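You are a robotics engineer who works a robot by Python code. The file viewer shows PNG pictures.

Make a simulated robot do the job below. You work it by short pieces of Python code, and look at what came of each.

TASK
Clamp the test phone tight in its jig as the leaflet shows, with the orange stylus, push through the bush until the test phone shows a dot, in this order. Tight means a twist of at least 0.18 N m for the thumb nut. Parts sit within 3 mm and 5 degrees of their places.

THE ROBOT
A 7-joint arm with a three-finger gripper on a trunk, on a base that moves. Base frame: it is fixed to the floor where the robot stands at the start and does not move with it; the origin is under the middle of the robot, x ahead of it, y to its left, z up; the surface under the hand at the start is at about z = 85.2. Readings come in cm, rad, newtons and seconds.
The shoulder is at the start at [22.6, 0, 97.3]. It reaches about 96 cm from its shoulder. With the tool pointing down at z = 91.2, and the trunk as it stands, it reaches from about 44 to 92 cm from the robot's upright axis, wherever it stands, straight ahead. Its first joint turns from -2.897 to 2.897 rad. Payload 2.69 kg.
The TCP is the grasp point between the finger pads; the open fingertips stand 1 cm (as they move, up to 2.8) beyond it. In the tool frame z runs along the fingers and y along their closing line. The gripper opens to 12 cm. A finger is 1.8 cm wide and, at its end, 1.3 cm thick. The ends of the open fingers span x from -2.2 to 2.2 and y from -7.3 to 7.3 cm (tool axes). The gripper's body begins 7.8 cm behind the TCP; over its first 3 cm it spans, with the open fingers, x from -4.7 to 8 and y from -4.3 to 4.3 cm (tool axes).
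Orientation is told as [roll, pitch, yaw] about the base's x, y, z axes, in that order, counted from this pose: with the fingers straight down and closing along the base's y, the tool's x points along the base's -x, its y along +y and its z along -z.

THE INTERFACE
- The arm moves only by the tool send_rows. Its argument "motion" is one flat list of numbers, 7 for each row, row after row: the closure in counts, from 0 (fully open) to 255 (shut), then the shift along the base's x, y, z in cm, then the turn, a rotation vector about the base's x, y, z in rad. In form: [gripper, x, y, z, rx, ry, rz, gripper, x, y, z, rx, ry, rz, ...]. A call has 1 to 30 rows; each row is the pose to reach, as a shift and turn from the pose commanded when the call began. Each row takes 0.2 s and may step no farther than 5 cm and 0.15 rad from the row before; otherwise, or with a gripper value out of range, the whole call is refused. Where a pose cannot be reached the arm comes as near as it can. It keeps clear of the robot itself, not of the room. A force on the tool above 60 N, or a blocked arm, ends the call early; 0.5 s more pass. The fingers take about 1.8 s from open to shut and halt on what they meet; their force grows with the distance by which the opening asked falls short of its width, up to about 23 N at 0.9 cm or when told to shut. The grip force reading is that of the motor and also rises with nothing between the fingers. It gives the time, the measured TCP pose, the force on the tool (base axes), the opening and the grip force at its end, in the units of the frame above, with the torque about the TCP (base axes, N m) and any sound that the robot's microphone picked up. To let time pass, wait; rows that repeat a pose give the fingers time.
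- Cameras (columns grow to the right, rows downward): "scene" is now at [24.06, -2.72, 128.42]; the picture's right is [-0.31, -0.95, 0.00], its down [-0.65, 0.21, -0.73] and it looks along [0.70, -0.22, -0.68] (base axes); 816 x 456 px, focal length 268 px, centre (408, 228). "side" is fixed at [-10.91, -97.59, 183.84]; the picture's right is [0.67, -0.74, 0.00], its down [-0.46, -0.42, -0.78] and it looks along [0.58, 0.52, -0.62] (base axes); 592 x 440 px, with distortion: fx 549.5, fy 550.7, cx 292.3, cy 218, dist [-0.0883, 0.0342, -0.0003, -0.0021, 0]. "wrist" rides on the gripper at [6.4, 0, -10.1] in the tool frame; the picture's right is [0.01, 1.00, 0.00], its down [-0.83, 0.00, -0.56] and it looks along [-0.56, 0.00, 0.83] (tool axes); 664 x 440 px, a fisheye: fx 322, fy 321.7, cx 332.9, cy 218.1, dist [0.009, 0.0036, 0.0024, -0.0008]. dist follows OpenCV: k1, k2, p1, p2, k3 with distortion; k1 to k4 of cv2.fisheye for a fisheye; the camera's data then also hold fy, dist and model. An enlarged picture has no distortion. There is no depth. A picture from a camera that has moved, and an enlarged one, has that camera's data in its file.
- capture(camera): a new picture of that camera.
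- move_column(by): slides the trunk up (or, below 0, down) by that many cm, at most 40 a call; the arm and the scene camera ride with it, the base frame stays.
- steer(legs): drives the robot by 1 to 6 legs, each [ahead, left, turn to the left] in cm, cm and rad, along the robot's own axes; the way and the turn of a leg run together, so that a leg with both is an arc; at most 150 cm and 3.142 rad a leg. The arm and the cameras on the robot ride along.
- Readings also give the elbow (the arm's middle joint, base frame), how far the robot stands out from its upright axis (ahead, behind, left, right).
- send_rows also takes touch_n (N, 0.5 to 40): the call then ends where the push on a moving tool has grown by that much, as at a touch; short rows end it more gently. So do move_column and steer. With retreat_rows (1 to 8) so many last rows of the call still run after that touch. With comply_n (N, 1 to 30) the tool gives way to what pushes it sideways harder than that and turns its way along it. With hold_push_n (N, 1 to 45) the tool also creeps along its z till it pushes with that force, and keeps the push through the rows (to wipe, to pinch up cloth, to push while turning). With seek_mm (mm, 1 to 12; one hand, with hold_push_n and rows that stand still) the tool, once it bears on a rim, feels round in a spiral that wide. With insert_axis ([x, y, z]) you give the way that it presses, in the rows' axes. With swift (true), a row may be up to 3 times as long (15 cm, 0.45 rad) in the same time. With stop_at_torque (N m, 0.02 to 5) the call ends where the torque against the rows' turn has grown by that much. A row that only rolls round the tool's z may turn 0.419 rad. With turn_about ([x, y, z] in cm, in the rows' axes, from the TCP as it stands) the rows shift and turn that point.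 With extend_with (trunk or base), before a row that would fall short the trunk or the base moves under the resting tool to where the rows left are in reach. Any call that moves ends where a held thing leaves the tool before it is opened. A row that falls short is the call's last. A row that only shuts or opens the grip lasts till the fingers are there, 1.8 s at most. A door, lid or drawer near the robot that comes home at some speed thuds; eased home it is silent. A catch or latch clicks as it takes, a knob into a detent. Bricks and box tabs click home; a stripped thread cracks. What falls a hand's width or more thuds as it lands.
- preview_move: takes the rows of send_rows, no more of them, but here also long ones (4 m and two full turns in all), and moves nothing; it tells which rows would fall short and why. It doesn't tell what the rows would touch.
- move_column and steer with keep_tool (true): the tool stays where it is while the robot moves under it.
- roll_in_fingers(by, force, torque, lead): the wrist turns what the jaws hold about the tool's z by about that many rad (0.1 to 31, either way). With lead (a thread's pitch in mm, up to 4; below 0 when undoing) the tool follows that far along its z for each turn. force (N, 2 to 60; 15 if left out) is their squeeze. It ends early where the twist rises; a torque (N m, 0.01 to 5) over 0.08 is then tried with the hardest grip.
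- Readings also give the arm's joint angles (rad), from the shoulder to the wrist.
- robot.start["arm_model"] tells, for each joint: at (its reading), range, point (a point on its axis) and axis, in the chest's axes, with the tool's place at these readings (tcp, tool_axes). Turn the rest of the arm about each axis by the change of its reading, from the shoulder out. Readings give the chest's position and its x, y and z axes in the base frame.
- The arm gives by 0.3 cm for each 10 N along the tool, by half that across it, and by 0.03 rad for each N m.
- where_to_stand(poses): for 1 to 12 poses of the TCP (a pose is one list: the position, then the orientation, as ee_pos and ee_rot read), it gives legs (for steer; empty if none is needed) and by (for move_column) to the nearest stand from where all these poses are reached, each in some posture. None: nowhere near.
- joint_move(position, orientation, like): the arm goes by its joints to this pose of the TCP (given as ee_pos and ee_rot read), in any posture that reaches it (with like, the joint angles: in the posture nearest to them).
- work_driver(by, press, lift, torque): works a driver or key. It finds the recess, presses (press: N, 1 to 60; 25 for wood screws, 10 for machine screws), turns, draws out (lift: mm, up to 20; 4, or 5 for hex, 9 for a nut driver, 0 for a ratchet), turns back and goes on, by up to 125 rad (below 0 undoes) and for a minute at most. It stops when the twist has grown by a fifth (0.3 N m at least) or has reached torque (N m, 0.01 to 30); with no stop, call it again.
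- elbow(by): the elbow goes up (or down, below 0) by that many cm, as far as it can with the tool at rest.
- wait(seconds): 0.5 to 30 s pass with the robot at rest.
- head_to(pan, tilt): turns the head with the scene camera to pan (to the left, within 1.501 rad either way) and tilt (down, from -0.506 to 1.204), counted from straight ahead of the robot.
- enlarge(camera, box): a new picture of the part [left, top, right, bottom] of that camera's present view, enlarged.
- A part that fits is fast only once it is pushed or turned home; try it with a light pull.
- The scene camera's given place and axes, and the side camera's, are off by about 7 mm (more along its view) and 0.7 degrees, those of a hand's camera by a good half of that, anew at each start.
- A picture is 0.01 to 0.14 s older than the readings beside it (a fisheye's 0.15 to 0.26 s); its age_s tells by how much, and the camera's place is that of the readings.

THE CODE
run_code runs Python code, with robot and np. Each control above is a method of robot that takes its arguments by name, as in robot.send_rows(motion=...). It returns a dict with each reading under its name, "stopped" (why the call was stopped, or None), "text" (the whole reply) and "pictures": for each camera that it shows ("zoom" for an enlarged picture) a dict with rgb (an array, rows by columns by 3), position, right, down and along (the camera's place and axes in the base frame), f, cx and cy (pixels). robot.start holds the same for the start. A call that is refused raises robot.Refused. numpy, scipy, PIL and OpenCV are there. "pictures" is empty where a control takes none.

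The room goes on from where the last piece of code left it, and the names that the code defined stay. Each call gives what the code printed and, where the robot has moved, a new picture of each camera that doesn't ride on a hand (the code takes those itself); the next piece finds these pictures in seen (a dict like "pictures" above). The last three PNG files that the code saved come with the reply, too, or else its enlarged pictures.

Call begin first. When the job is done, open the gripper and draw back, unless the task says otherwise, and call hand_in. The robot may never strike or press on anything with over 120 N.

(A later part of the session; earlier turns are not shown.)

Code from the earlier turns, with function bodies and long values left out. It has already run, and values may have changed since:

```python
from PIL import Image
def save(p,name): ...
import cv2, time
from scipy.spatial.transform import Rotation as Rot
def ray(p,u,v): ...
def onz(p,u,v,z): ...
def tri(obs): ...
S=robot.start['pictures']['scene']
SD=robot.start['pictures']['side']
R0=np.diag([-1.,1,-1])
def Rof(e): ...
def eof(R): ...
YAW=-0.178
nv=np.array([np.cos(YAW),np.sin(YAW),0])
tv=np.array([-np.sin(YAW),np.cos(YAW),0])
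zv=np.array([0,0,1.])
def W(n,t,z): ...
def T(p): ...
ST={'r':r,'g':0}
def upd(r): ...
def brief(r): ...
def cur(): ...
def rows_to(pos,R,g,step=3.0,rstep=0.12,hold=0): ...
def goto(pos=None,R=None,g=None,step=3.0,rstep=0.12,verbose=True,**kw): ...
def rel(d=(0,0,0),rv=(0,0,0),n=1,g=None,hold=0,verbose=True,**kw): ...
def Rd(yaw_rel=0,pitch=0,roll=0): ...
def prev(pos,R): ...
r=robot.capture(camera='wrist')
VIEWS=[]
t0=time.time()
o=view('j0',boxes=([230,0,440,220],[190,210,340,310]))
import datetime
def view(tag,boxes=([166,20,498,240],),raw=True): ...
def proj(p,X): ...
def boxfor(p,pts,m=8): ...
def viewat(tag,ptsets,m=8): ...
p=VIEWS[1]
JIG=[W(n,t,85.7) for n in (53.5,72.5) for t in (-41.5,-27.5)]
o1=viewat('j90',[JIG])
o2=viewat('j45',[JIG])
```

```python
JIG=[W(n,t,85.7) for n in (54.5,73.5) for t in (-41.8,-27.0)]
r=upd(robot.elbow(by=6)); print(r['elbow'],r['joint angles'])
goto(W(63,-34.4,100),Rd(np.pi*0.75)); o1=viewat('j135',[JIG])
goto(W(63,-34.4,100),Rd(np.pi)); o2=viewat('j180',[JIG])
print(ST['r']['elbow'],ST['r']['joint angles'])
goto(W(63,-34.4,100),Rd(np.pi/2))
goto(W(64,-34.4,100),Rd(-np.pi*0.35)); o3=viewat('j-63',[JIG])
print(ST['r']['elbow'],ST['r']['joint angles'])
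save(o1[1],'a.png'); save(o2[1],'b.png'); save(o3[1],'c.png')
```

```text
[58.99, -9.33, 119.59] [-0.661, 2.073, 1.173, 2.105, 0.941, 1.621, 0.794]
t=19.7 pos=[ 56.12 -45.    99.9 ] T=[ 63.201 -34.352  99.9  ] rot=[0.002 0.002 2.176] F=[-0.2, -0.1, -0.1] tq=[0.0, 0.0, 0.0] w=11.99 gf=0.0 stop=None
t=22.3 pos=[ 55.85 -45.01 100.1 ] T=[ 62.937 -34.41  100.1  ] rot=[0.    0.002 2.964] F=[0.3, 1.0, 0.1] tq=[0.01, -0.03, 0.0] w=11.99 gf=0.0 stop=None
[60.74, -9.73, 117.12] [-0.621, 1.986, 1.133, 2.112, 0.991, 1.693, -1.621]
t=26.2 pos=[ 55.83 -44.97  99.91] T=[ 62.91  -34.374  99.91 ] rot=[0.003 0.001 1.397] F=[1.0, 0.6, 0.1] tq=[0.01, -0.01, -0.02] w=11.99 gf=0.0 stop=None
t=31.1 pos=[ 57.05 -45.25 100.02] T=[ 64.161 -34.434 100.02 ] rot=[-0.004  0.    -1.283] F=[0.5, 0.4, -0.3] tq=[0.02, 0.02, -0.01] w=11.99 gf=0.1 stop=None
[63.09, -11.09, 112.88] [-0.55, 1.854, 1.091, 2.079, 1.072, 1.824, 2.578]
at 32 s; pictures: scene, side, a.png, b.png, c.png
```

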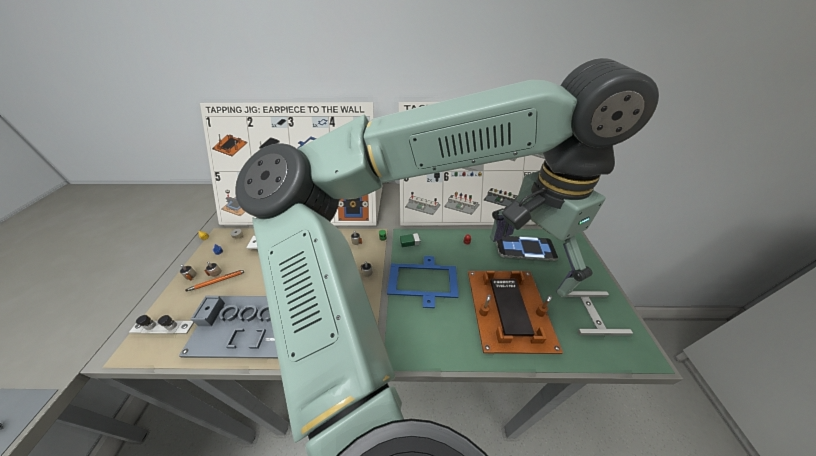

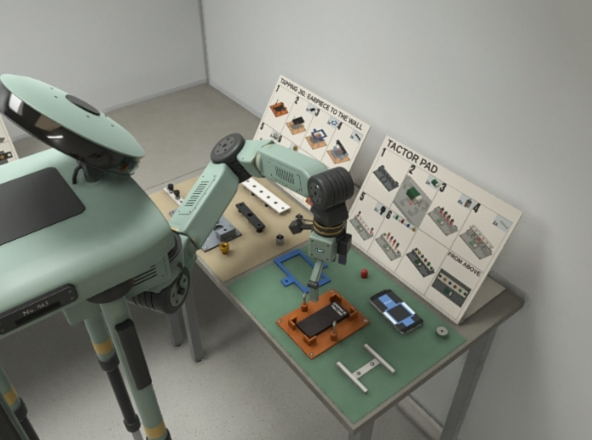

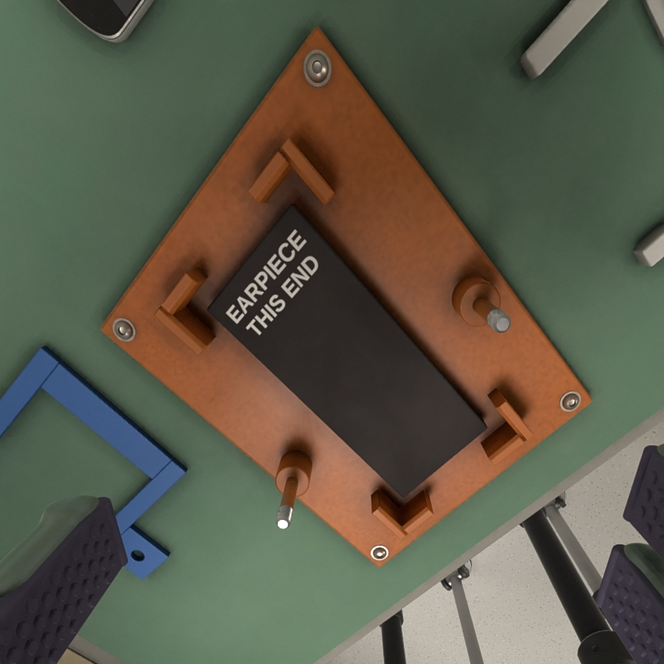

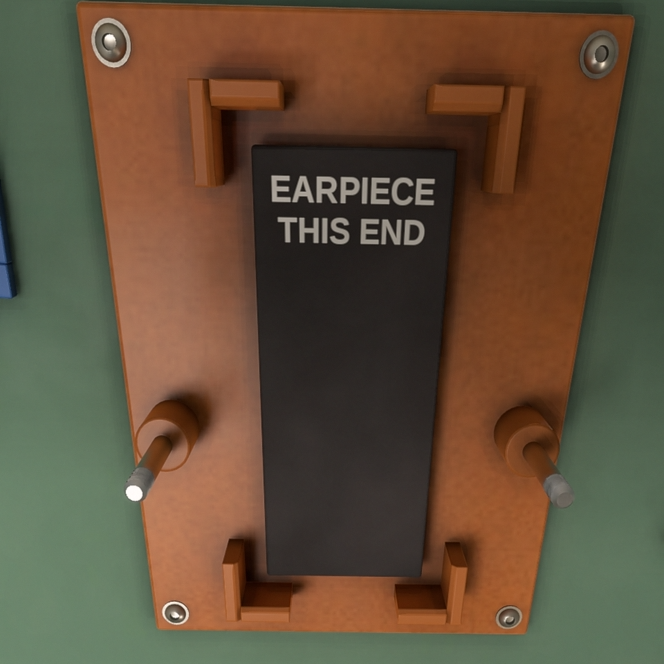

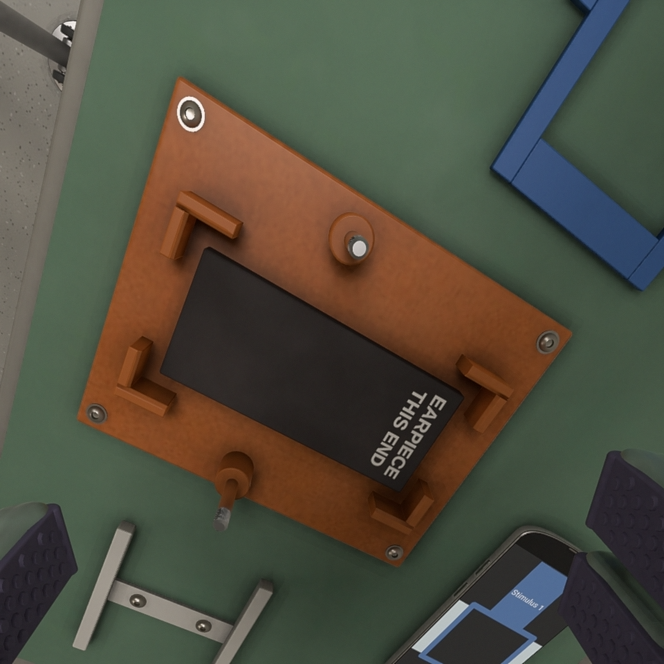

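```python
def Rt(yaw_rel=0,ax=0,ay=0): return Rd(yaw_rel)@Rot.from_rotvec([ax,ay,0]).as_matrix()
goto(W(65,-34.4,100),Rd(0))
print(prev(W(67,-34.4,98),Rt(0,0,-0.4))['text'])
goto(W(67,-34.4,98),Rt(0,0,-0.4)); o1=viewat('jp-',[JIG])
goto(W(67,-34.4,101),Rt(0,0.35,0)); o2=viewat('jr+',[JIG])
print(ST['r']['elbow'],ST['r']['joint angles'])
goto(W(67,-34.4,101),Rt(0,-0.3,0)); o3=viewat('jr-',[JIG])
print(ST['r']['elbow'],ST['r']['joint angles'])
goto(W(64,-34.4,96),Rd(0)); o4=viewat('jlow',[JIG])
save(o1[1],'a.png'); save(o2[1],'b.png'); save(o4[1],'c.png')
```

```text
t=34.4 pos=[ 57.77 -45.27  99.97] T=[ 64.873 -34.326  99.97 ] rot=[ 0.006 -0.001 -0.173] F=[-0.5, 0.2, 0.2] tq=[-0.02, -0.02, -0.03] w=11.99 gf=0.1 stop=None
every row is in reach
t=35.6 pos=[ 59.93 -45.73  98.18] T=[ 67.08  -34.396  98.18 ] rot=[-0.001 -0.403 -0.189] F=[0.4, 0.6, -1.6] tq=[0.0, -0.01, -0.01] w=11.99 gf=0.1 stop=None
t=37.8 pos=[ 59.71 -45.74 100.79] T=[ 66.865 -34.445 100.79 ] rot=[-0.353  0.002 -0.175] F=[0.0, -0.1, -1.0] tq=[-0.03, 0.01, 0.0] w=11.99 gf=0.1 stop=None
[62.29, -4.75, 107.84] [-0.726, 1.698, 1.014, 2.124, 1.126, 1.607, 1.613]
t=40.3 pos=[ 59.86 -45.7  101.13] T=[ 67.006 -34.379 101.13 ] rot=[ 0.305  0.001 -0.177] F=[0.6, -0.3, -0.5] tq=[0.03, -0.04, 0.03] w=11.99 gf=0.1 stop=None
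[62.04, -16.83, 118.19] [-0.401, 2.028, 1.29, 1.883, 1.047, 1.976, 1.564]
t=42.2 pos=[ 56.91 -45.18  96.02] T=[ 64.01 -34.39  96.02] rot=[-0.001 -0.007 -0.18 ] F=[-0.5, 0.2, -0.2] tq=[0.0, 0.01, -0.01] w=11.99 gf=0.0 stop=None
at 43 s; pictures: scene, side, a.png, b.png, c.png
```

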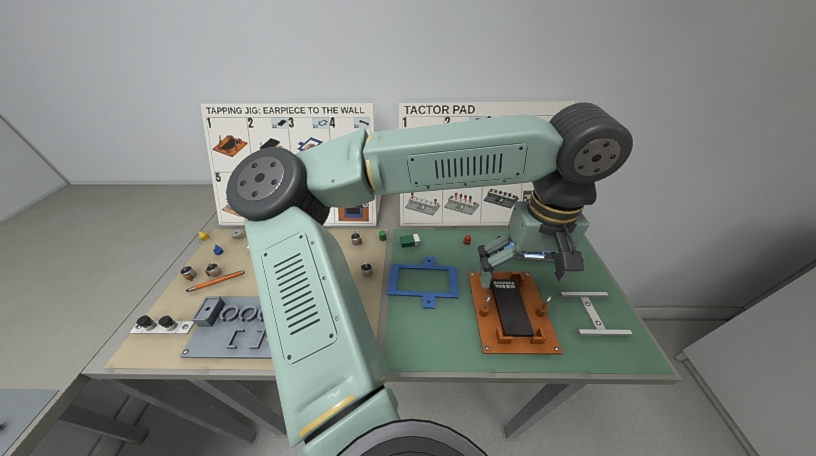

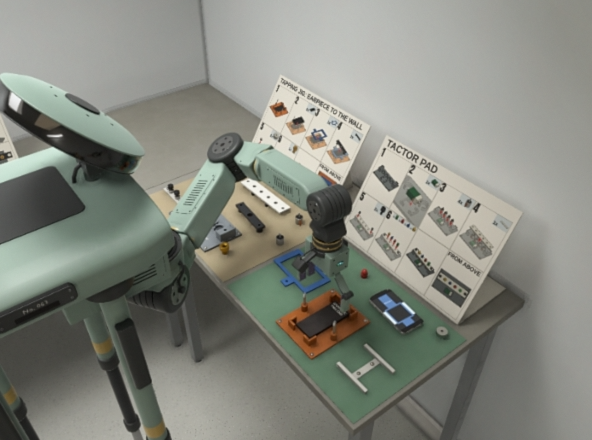

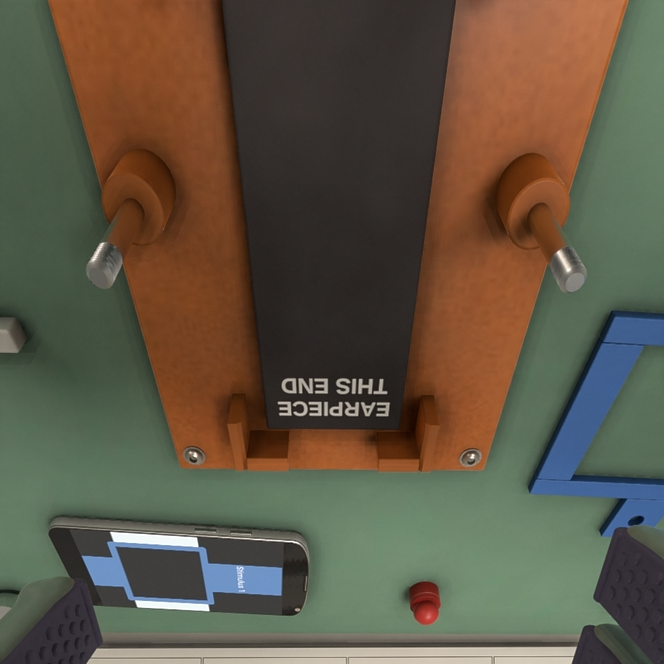

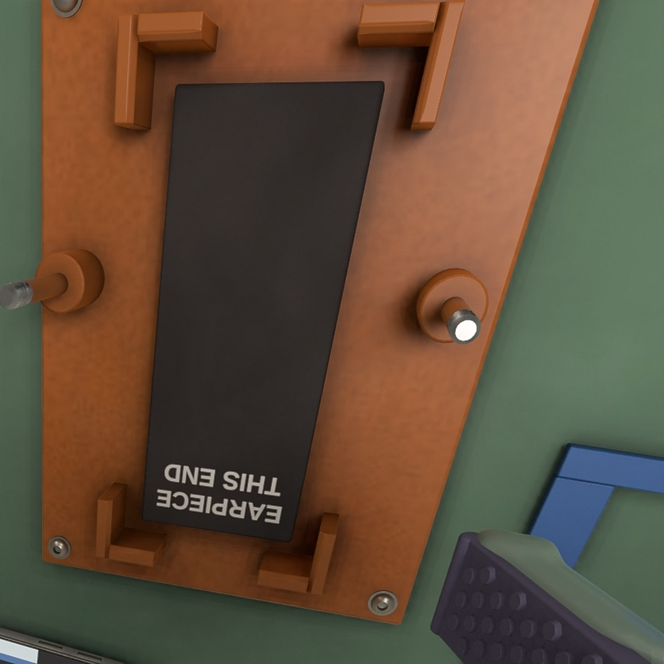

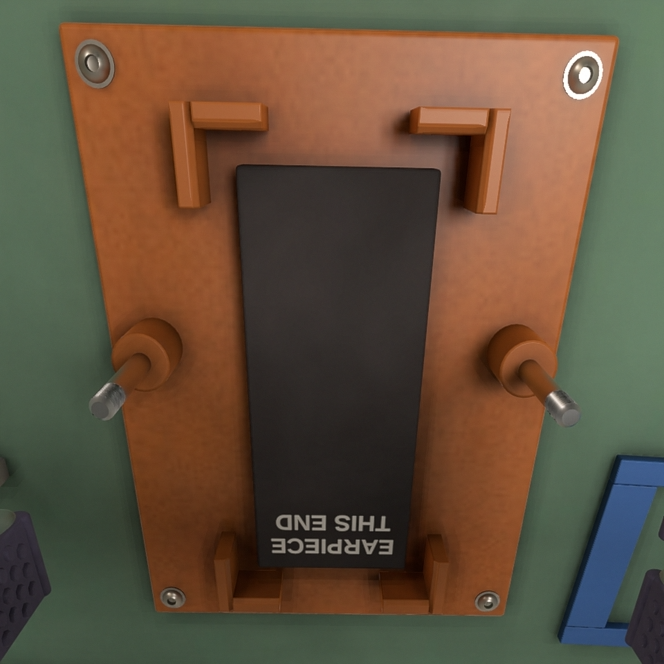

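```python
from scipy.optimize import least_squares
Z={p['tag']:p for p in VIEWS[::-1] if 'box' in p}
Z['j0']=VIEWS[1]
OBS={'j0':dict(NR=(117,108),NL=(554,118),FR=(169,615),FL=(480,619),SR=(126,415),SL=(539,423)),
'j90':dict(FR=(64,198),NR=(562,211),FL=(107,534),NL=(482,541),SR=(380,240),SL=(341,598)),
'j45':dict(NR=(361,87),NL=(551,352),FR=(96,409),FL=(290,567),SR=(222,278),SL=(439,503)),
'j135':dict(FR=(317,67),FL=(123,329),NR=(570,401),NL=(379,552),SR=(502,324),SL=(283,523)),
'j180':dict(FL=(111,42),FR=(599,54),NL=(175,612),NR=(509,617),SL=(134,493),SR=(563,499)),
'j-63':dict(NL=(190,113),FL=(547,342),NR=(96,413),FR=(394,552),SL=(359,248),SR=(222,523)),
'jp-':dict(FR=(194,456),FL=(470,457),SR=(101,279),SL=(573,283)),
'jr+':dict(FR=(59,547),FL=(382,603),SL=(464,330)),
'jlow':dict(NR=(95,63),NL=(583,74),FR=(172,597),FL=(487,601),SR=(102,409),SL=(569,415))}
HE=np.zeros(6)
def cal(p,he=None):
    he=HE if he is None else he
    q=dict(p); C=np.stack([p['right'],p['down'],p['along']],1)
    U,_,Vt=np.linalg.svd(C); C=U@Vt
    q['position']=np.array(p['position'])+C@he[:3]
    C2=C@Rot.from_rotvec(he[3:6]).as_matrix()
    q['right'],q['down'],q['along']=C2[:,0],C2[:,1],C2[:,2]
    return q
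names=['NR','NL','FR','FL','SR','SL']
X0=[tri([(Z[t],*o[n]) for t,o in OBS.items() if n in o])[0] for n in names]
def res(x):
    out=[]
    for t,o in OBS.items():
        q=cal(Z[t],x[:6])
        for n,uv in o.items():
            i=names.index(n); out+=list(proj(q,x[6+3*i:9+3*i])[0]-uv)
    return np.array(out)
x0=np.r_[np.zeros(6),np.ravel(X0)]
print(np.sqrt(np.mean(res(x0)**2)))
s=least_squares(res,x0); print(np.sqrt(np.mean(s.fun**2)), s.x[:3], s.x[3:6]*57.3)
cov=np.linalg.inv(s.jac.T@s.jac)*np.mean(s.fun**2); print(np.sqrt(np.diag(cov))[:12])
for i,n in enumerate(names): print(n,T(s.x[6+3*i:9+3*i]))
k=0
for t,o in OBS.items():
    print(t,Z[t]['f'],np.round(s.fun[k:k+2*len(o)],1)); k+=2*len(o)
HE=s.x[:6].copy(); PT={n:s.x[6+3*i:9+3*i] for i,n in enumerate(names)}
```

```text
4.886120777774796
1.270859063837229 [-0.279 -0.179 -0.404] [ 0.3    0.305 -0.19 ]
[0.037 0.056 0.052 0.002 0.002 0.003 0.05  0.032 0.113 0.034 0.051 0.12 ]
NR [ 55.404 -40.638  85.588]
NL [ 55.499 -28.328  85.54 ]
FR [ 71.782 -40.8    85.633]
FL [ 71.883 -28.536  85.614]
SR [ 62.266 -40.045  91.428]
SL [ 62.356 -29.074  91.457]
j0 787.6 [-0.9  0.4 -1.1 -0.4 -0.5 -0.5 -1.6 -0.5 -0.3  0.4 -3.1 -0.4]
j90 632.5 [-0.3 -2.4 -0.7 -1.6 -0.2 -1.7 -0.1 -0.7 -0.8 -1.   0.1 -0.8]
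j45 553.7 [ 2.  -0.2  1.  -0.7  0.7 -0.4 -0.1 -0.6  1.2 -0.9  1.2 -0.5]
j135 531.3 [2.7 2.4 3.1 1.4 1.6 1.5 1.4 1.8 1.2 1.8 1.4 1.6]
j180 773.7 [-1.8 -0.7 -1.6 -1.6 -2.1  0.1 -1.7 -0.3 -1.5 -1.6 -2.  -1.8]
j-63 544.8 [ 2.   0.4  0.7  0.8  1.2  0.6  0.7  1.3  0.4  1.3 -1.2  2.6]
jp- 526.3 [ 0.6  1.3  0.5  2.1  0.3  0.4 -0.   1.2]
jr+ 718.3 [ 0.3  0.7  1.3  0.   2.7 -2.1]
jlow 651.8 [ 0.3  0.4 -0.3  0.2  0.1  0.4 -0.6 -0.2  0.  -0.3 -0.7  1.4]
at 43 s; pictures: none, as the robot has not moved
```

```python
tags=list(OBS)
def adj(q,d):
    q=dict(q); Rm=Rot.from_rotvec(d[3:6]).as_matrix()
    q['position']=q['position']+d[:3]
    for k in ('right','down','along'): q[k]=Rm@q[k]
    return q
def res2(x):
    out=[]; nP=len(names)
    for j,t in enumerate(tags):
        d=x[6+3*nP+6*j:12+3*nP+6*j]
        q=adj(cal(Z[t],x[:6]),d)
        for n,uv in OBS[t].items():
            i=names.index(n); out+=list((proj(q,x[6+3*i:9+3*i])[0]-uv)/0.6)
        out+=list(d[:3]/0.03)+list(d[3:]/0.001)
    return np.array(out)
s2=least_squares(res2,np.r_[s.x,np.zeros(6*len(tags))])
print(np.sqrt(np.mean(s2.fun**2)),s2.x[:3],s2.x[3:6]*57.3)
cov=np.linalg.inv(s2.jac.T@s2.jac); print(np.sqrt(np.diag(cov))[:12])
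for i,n in enumerate(names): print(n,T(s2.x[6+3*i:9+3*i]))
HE=s2.x[:6].copy(); PT={n:s2.x[6+3*i:9+3*i] for i,n in enumerate(names)}
ZC={t:adj(cal(Z[t]),s2.x[24+6*j:30+6*j]) for j,t in enumerate(tags)}
print(s2.x[24:].reshape(-1,6)*[1,1,1,1000,1000,1000])
def trin(name,obs):
    X,e=tri([(ZC[t],*uv) for t,uv in obs.items()]); print(name,T(X),e); return X
# pad corners
trin('padNR',{'j0':(243,198),'j90':(483,328),'j45':(385,222),'j135':(486,427),'j180':(422,576),'j-63':(161,370),'jlow':(236,166)})
trin('padNL',{'j0':(427,201),'j90':(457,472),'j45':(468,329),'j135':(404,497),'j180':(267,574),'j-63':(205,247),'jlow':(440,169)})
trin('padFR',{'j0':(256,581),'j90':(134,320),'j45':(185,440),'j135':(293,207),'j180':(457,150),'jlow':(258,568)})
trin('padFL',{'j0':(399,582),'j90':(145,465),'j135':(208,310),'j180':(252,145),'j-63':(463,396),'jlow':(406,570)})
def ortho(q,n0,n1,t0,t1,z,ppc=40,grid=1.0):
    H=int((n1-n0)*ppc); Wd=int((t1-t0)*ppc)
    nn=n1-(np.arange(H)+0.5)/ppc; tt=t1-(np.arange(Wd)+0.5)/ppc
    N,Tt=np.meshgrid(nn,tt,indexing='ij')
    X=N.reshape(-1,1)*nv+Tt.reshape(-1,1)*tv+z*zv
    uv=proj(q,X).reshape(H,Wd,2).astype(np.float32)
    im=cv2.remap(np.ascontiguousarray(q['rgb']),uv[...,0],uv[...,1],cv2.INTER_CUBIC)
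    if grid:
        im=im.copy()
        for n in np.arange(np.ceil(n0/grid)*grid,n1,grid):
            y=int((n1-n)*ppc); cv2.line(im,(0,y),(8,y),(255,255,0),1); cv2.putText(im,f'{n:g}',(10,y+4),0,0.35,(255,255,0),1)
        for t in np.arange(np.ceil(t0/grid)*grid,t1,grid):
            x=int((t1-t)*ppc); cv2.line(im,(x,0),(x,8),(255,255,0),1); cv2.putText(im,f'{t:g}',(x-12,20),0,0.35,(255,255,0),1)
    return im
def sv(im,name): Image.fromarray(im).save(name)
def crop(p,u,v,h=60,k=5):
    im=p['rgb']; u=int(u);v=int(v)
    M=np.array([[k,0,-(u-h)*k+(k-1)/2],[0,k,-(v-h)*k+(k-1)/2]],float)
    return cv2.warpAffine(im,M,(2*h*k,2*h*k),flags=cv2.INTER_CUBIC)
sv(np.hstack([ortho(ZC['jlow'],54,73,-42,-27,87.6),ortho(ZC['j180'],54,73,-42,-27,87.6)]),'a.png')
```

```text
0.7010564129453485 [-0.269 -0.243 -0.509] [0.103 0.193 0.106]
[0.035 0.055 0.082 0.001 0.003 0.003 0.063 0.048 0.134 0.052 0.061 0.136]
NR [ 55.336 -40.625  85.55 ]
NL [ 55.505 -28.272  85.52 ]
FR [ 71.79  -40.862  85.58 ]
FL [ 71.967 -28.53   85.574]
SR [ 62.228 -40.082  91.358]
SL [ 62.378 -29.015  91.385]
[[ 0.003 -0.025 -0.034 -0.467  0.781  0.418]
 [ 0.012 -0.027 -0.012 -1.153 -0.233 -0.068]
 [-0.03   0.016 -0.009  0.202  0.52  -0.178]
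 [-0.046  0.008  0.001  0.178  1.554  0.267]
 [ 0.037  0.028 -0.002  1.281 -0.491  0.263]
 [ 0.013 -0.009  0.03  -0.266 -0.911 -0.116]
 [ 0.013 -0.019  0.026 -0.167 -1.278 -0.338]
 [-0.022  0.032  0.022  0.089  0.181 -0.243]
 [ 0.021 -0.005 -0.023 -0.018  0.222 -0.082]]
padNR [ 57.478 -37.127  86.358] [0.019 0.009 0.026 0.042 0.075 0.05  0.031]
padNL [ 57.525 -31.846  86.421] [0.023 0.055 0.025 0.043 0.027 0.029 0.018]
padFR [ 69.675 -37.269  86.673] [0.025 0.073 0.135 0.058 0.075 0.057]
padFL [ 69.803 -32.012  86.55 ] [0.06  0.05  0.071 0.043 0.061 0.101]
at 43 s; pictures: a.png
```

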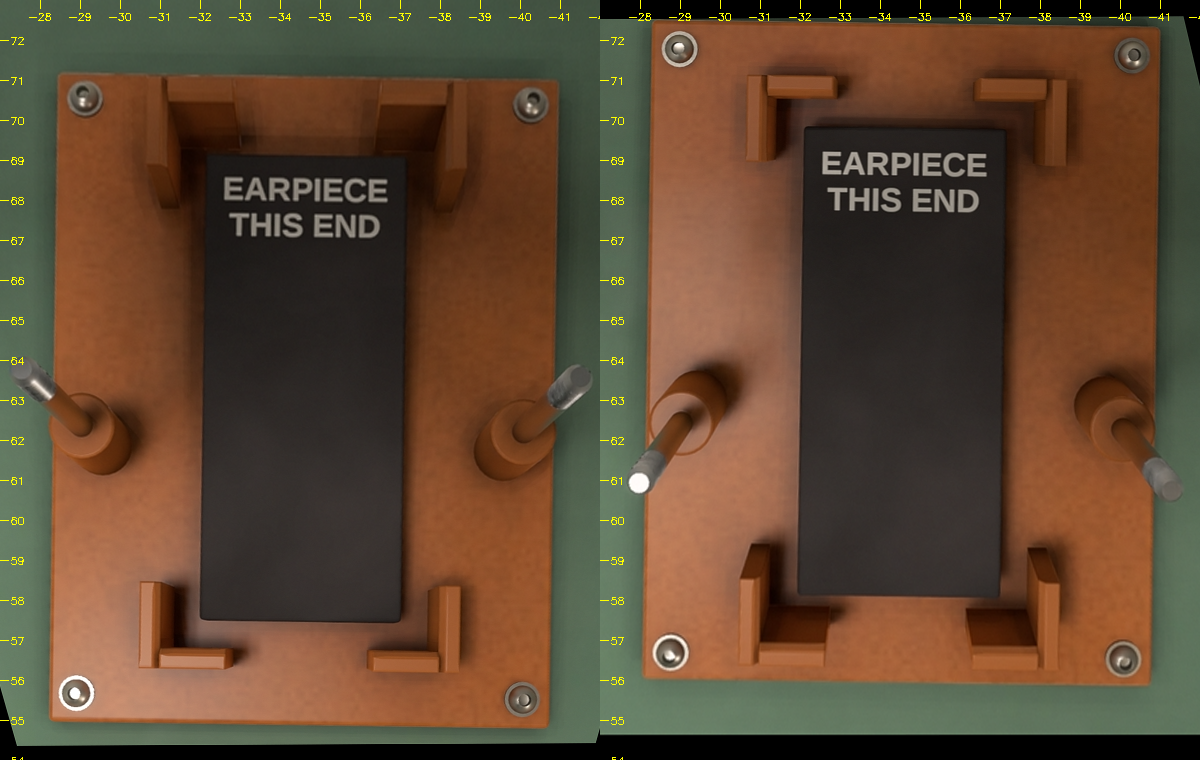

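```python
S2=seen['scene']; SD2=seen['side']
for n,a,b in [('R top-right',(570,64),(521,212)),('R top-left',(422,68),(387,135)),('L top-left',(230,77),(281,75)),('R bot-right',(565,174),(460,322)),('L bot-right',(406,188),(325,222))]:
    X,e=tri([(S,*a),(SD,*b)]); print(n,T(X),e)
goto(W(66,-36,100),Rd(0),g=70)
goto(W(74,-42.5,98),Rd(np.pi/2))
PH=[W(n,t,86) for n in (74,84) for t in (-50,-35)]
o=viewat('p90',[PH]); save(o[0],'a.png'); save(o[1],'b.png')
print(ST['r']['text'])
```

```text
R top-right [103.277 -54.619 110.778] [0.007 0.007]
R top-left [103.628 -12.909 110.759] [0.178 0.178]
L top-left [105.02  35.99 109.88] [0.182 0.182]
R bot-right [ 88.787 -55.392  84.821] [0.543 0.543]
L bot-right [88.831 -6.418 83.804] [0.251 0.251]
t=43.8 pos=[ 58.52 -47.15  99.9 ] T=[ 65.944 -36.043  99.9  ] rot=[ 0.005  0.002 -0.179] F=[0.1, 0.2, 0.1] tq=[0.0, 0.01, 0.0] w=8.7 gf=0.1 stop=None
t=47.0 pos=[ 65.43 -54.91  97.94] T=[ 74.119 -42.457  97.94 ] rot=[ 0.    -0.008  1.396] F=[0.6, 0.3, 0.5] tq=[-0.03, -0.01, -0.03] w=8.7 gf=0.0 stop=None
t: 47.8
ee_pos: [65.43, -54.9, 97.94]
ee_rot: [-0.002, -0.007, 1.394]
contact_force: [-0.4, 0.2, 0.7]
mean force: [-0.06, -0.13, -0.03]
torque: [0.01, 0.0, 0.0]
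width: 8.7
grip_force: 0.0
joint angles: [-0.321, 1.958, 1.382, 1.691, 1.164, 1.705, 0.134]
elbow: [63.66, -19.18, 115.69]
trunk travel left (down, up): [-59.0, 2.3]
robot x, y, heading: [8.23, -16.7, -0.178]
stands out: [69.7, 30.6, 30.6, 36.2]
chest position: [20.46, -18.94, 101.38]
chest axes: [[0.9841, -0.1774, 0.0], [0.1774, 0.9841, 0.0], [0.0, 0.0, 1.0]]
head pan, tilt: [0.002, 0.75]
at 48 s; pictures: scene, side, a.png, b.png
```

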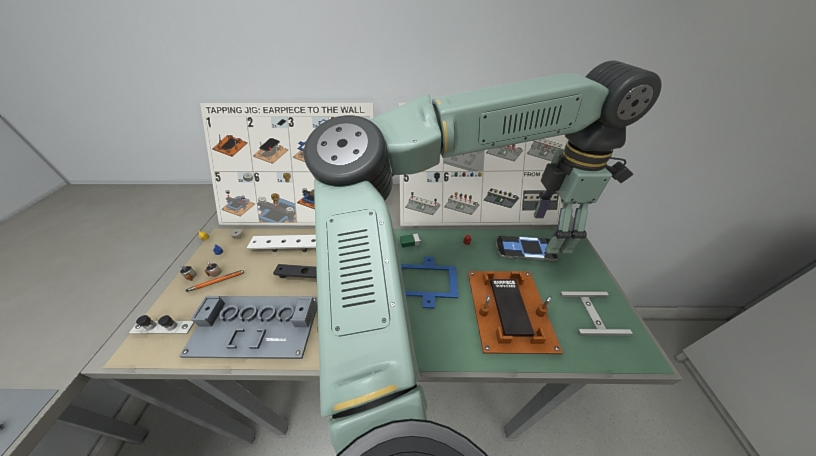

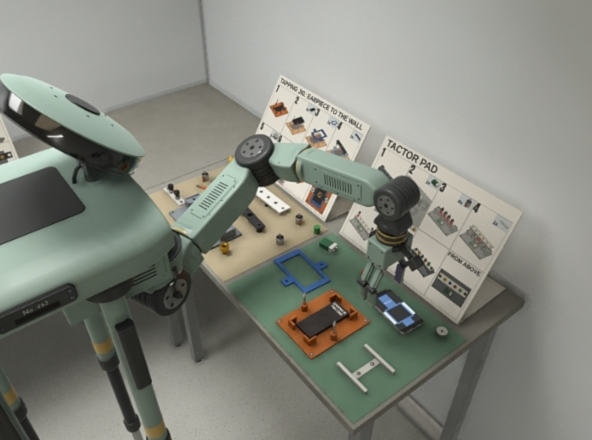

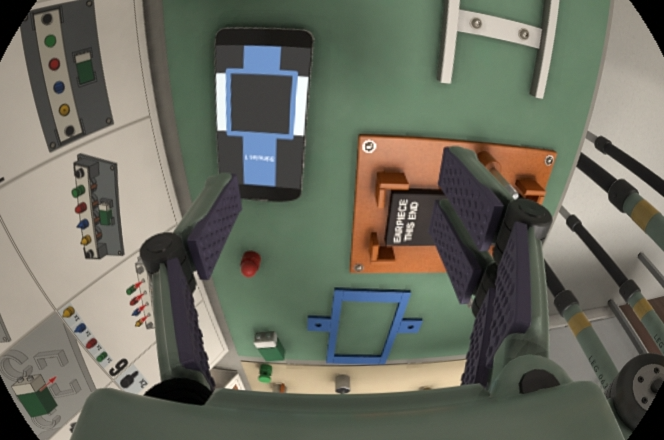

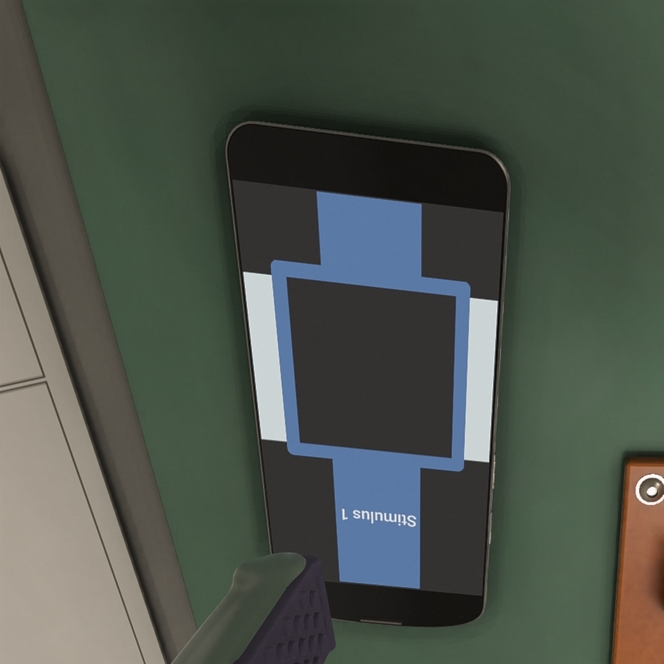

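```python
PH=[W(n,t,86) for n in (75,84) for t in (-51,-35.5)]
print(prev(W(81,-43,97),Rd(np.pi*0.95))['text'])
goto(W(79.5,-41,96),Rd(np.pi/2)); o1=viewat('p90b',[PH])
goto(W(82,-43,96),Rd(np.pi*0.99)); o2=viewat('p180',[PH])
save(o1[1],'a.png'); save(o2[1],'b.png'); save(o2[0],'c.png')
print(ST['r']['text'])
```

```text
every row is in reach
t=48.6 pos=[ 71.03 -54.29  96.23] T=[ 79.52  -40.856  96.23 ] rot=[0.002 0.003 1.396] F=[-0.2, -0.6, -0.3] tq=[0.05, 0.0, 0.0] w=8.7 gf=0.1 stop=None
t=52.5 pos=[ 73.19 -56.94  95.81] T=[ 82.115 -43.081  95.81 ] rot=[-0.006  0.001  2.928] F=[0.4, -0.3, 0.2] tq=[-0.02, -0.04, -0.02] w=8.7 gf=0.1 stop=None
t: 53.3
ee_pos: [73.2, -56.97, 95.81]
ee_rot: [-0.005, 0.0, 2.927]
contact_force: [0.5, 0.4, -0.3]
mean force: [0.0, 0.2, 0.16]
torque: [0.01, 0.0, -0.01]
width: 8.7
grip_force: 0.1
joint angles: [-0.232, 1.986, 1.569, 1.429, 1.161, 1.635, -1.173]
elbow: [63.57, -22.26, 115.89]
trunk travel left (down, up): [-59.0, 2.3]
robot x, y, heading: [8.23, -16.7, -0.178]
stands out: [79.8, 30.6, 30.6, 34.7]
chest position: [20.59, -19.04, 101.26]
chest axes: [[0.9841, -0.1774, 0.0], [0.1774, 0.9841, 0.0], [0.0, 0.0, 1.0]]
head pan, tilt: [0.002, 0.75]
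at 53 s; pictures: scene, side, a.png, b.png, c.png
```

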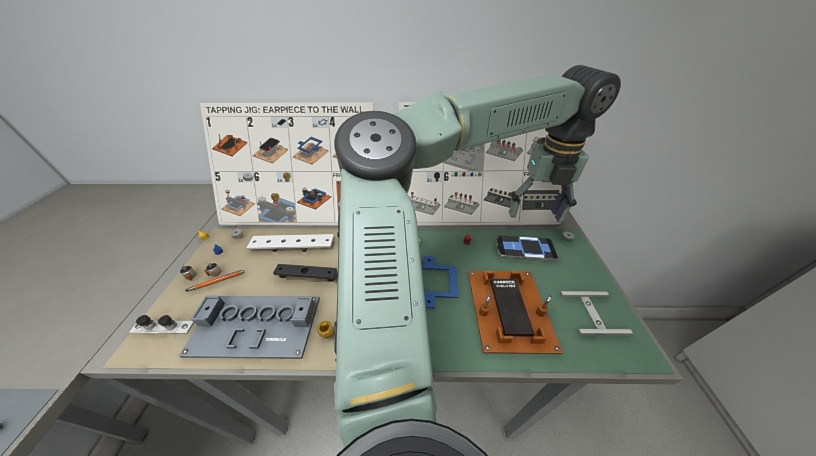

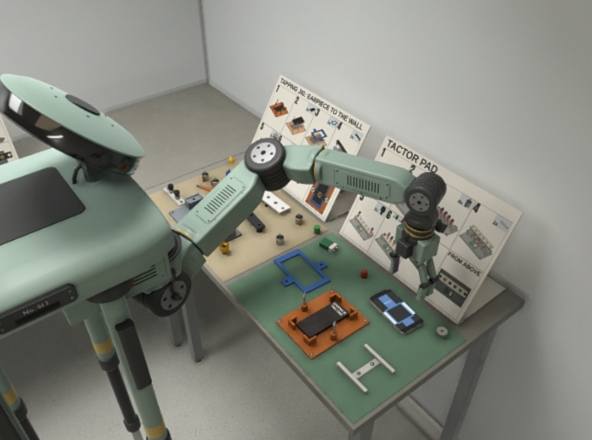

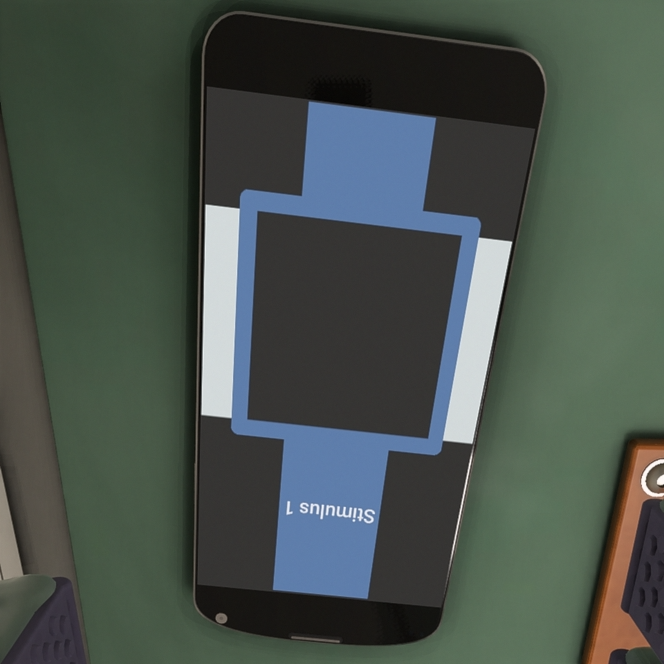

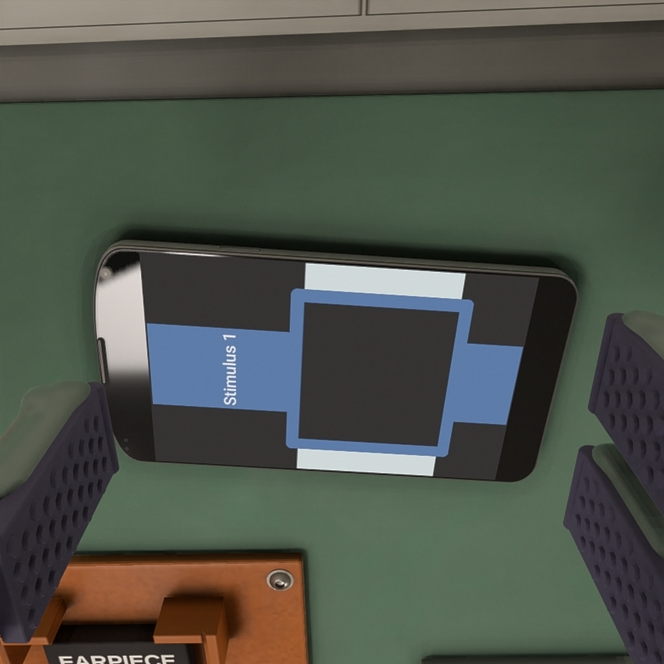

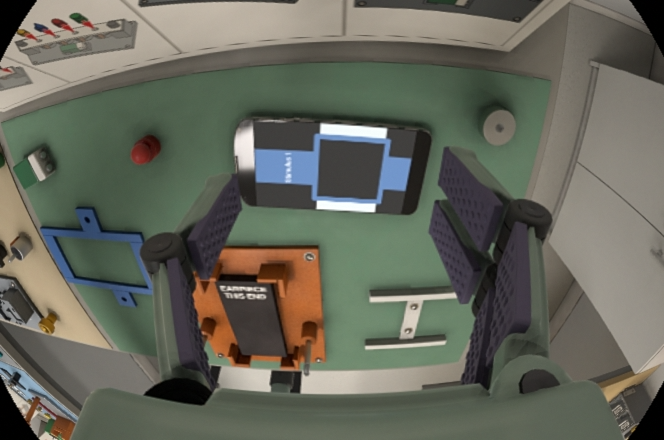

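```python
def zv_(tag,i=0): return [p for p in VIEWS if p['tag']==tag and 'box' in p][i]
def subpix(p,uv,w=4):
    g=cv2.cvtColor(p['rgb'],cv2.COLOR_RGB2GRAY)
    c=cv2.cornerSubPix(g,np.array([[uv]],np.float32),(w,w),(-1,-1),(3,50,0.01))[0,0]
    return tuple(float(x) for x in c)
BO=[] # (tag, picidx, name, uv, sigma)
for t,o in OBS.items():
    for n,uv in o.items(): BO.append((t,0,n,uv,0.7))
for (t,i),o in {('j0',1):dict(Q2=(194,261),Q4=(362,273),Q3=(364,394),Q1=(206,383)),
 ('p90',0):dict(Q1=(287,277),Q2=(456,296),Q3=(300,442),Q4=(452,458)),
 ('p90b',0):dict(Q1=(258,211),Q2=(461,236),Q3=(247,419),Q4=(428,438)),
 ('p180',0):dict(Q3=(305,302),Q1=(458,312),Q4=(299,438),Q2=(438,446)),
 ('jp-',0):dict(Q2=(116,546),Q4=(198,552),Q3=(206,599),Q1=(131,594))}.items():
    for n,uv in o.items():
        u2=subpix(zv_(t,i),uv,3); BO.append((t,i,n,u2,0.5)); print(t,n,np.array(u2)-uv,end='; ')
BO+=[('j0',1,'FR',(378,72),1.0),('p90',0,'FR',(651,489),1.5),('p180',0,'FR',(280,580),0.8)]
def BA():
    global HE,PT,DV
    tags=sorted({b[0] for b in BO}); names=sorted({b[2] for b in BO})
    pics={(b[0],b[1]):zv_(b[0],b[1]) for b in BO}
    X0=[PT[n] if n in PT else tri([(cal(pics[b[0],b[1]]),*b[3]) for b in BO if b[2]==n])[0] for n in names]
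    nP=len(names); grp={k:[b for b in BO if (b[0],b[1])==k] for k in pics}
    def f(x):
        out=[]; D=x[6+3*nP:].reshape(-1,6); X=x[6:6+3*nP].reshape(-1,3)
        for k,bs in grp.items():
            q=adj(cal(pics[k],x[:6]),D[tags.index(k[0])])
            uv=proj(q,X[[names.index(b[2]) for b in bs]])
            out.append(((uv-np.array([b[3] for b in bs]))/np.array([[b[4]] for b in bs])).ravel())
        out.append((D/np.array([0.03]*3+[0.001]*3)).ravel())
        return np.concatenate(out)
    s=least_squares(f,np.r_[HE,np.ravel(X0),np.zeros(6*len(tags))],loss='soft_l1',f_scale=2)
    HE=s.x[:6].copy(); 
    for i,n in enumerate(names): PT[n]=s.x[6+3*i:9+3*i]
    DV=dict(zip(tags,s.x[6+3*nP:].reshape(-1,6)))
    cov=np.linalg.inv(s.jac.T@s.jac)
    print('\nrms',np.sqrt(np.mean(s.fun**2)),'HE',HE[:3],HE[3:]*57.3,'sd',np.sqrt(np.diag(cov))[:6])
    for n in names: print(n,T(PT[n]))
def C(tag,i=0):
    q=cal(zv_(tag,i))
    return adj(q,DV[tag]) if tag in DV else q
BA()
zp=np.mean([PT[k][2] for k in ('Q1','Q2','Q3','Q4')])
sv(np.vstack([ortho(C('p90b'),75,84.5,-51,-35,zp,60),ortho(C('j0',1),75,84.5,-51,-35,zp,60)]),'a.png')
sv(ortho(C('p180'),75,84.5,-51,-35,zp,60),'b.png')
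```

```text
j0 Q2 [-1.199 -0.551]; j0 Q4 [-0.879  0.568]; j0 Q3 [-0.836 -0.096]; j0 Q1 [ 0.114 -0.329]; p90 Q1 [-1.156 -0.479]; p90 Q2 [-0.552  0.014]; p90 Q3 [-0.354  0.149]; p90 Q4 [-0.916 -0.398]; p90b Q1 [-0.789 -0.446]; p90b Q2 [ 0.434 -0.622]; p90b Q3 [-0.161 -0.266]; p90b Q4 [-0.595  0.171]; p180 Q3 [-1.017 -0.272]; p180 Q1 [ 0.695 -0.209]; p180 Q4 [-1.085 -0.121]; p180 Q2 [-1.309  0.029]; jp- Q2 [0. 0.]; jp- Q4 [ 0.584 -0.497]; jp- Q3 [0. 0.]; jp- Q1 [0. 0.]; 
rms 0.9208316039582749 HE [-0.259 -0.19  -0.345] [0.082 0.107 0.24 ] sd [0.031 0.059 0.078 0.001 0.001 0.002]
FL [ 71.777 -28.699  86.065]
FR [ 71.561 -40.731  86.09 ]
NL [ 55.711 -28.401  86.003]
NR [ 55.508 -40.457  86.024]
Q1 [ 81.215 -46.431  86.347]
Q2 [ 76.954 -45.996  86.352]
Q3 [ 81.645 -42.188  86.358]
Q4 [ 77.386 -41.755  86.365]
SL [ 62.418 -29.142  91.718]
SR [ 62.241 -39.949  91.7  ]
at 53 s; pictures: a.png, b.png
```

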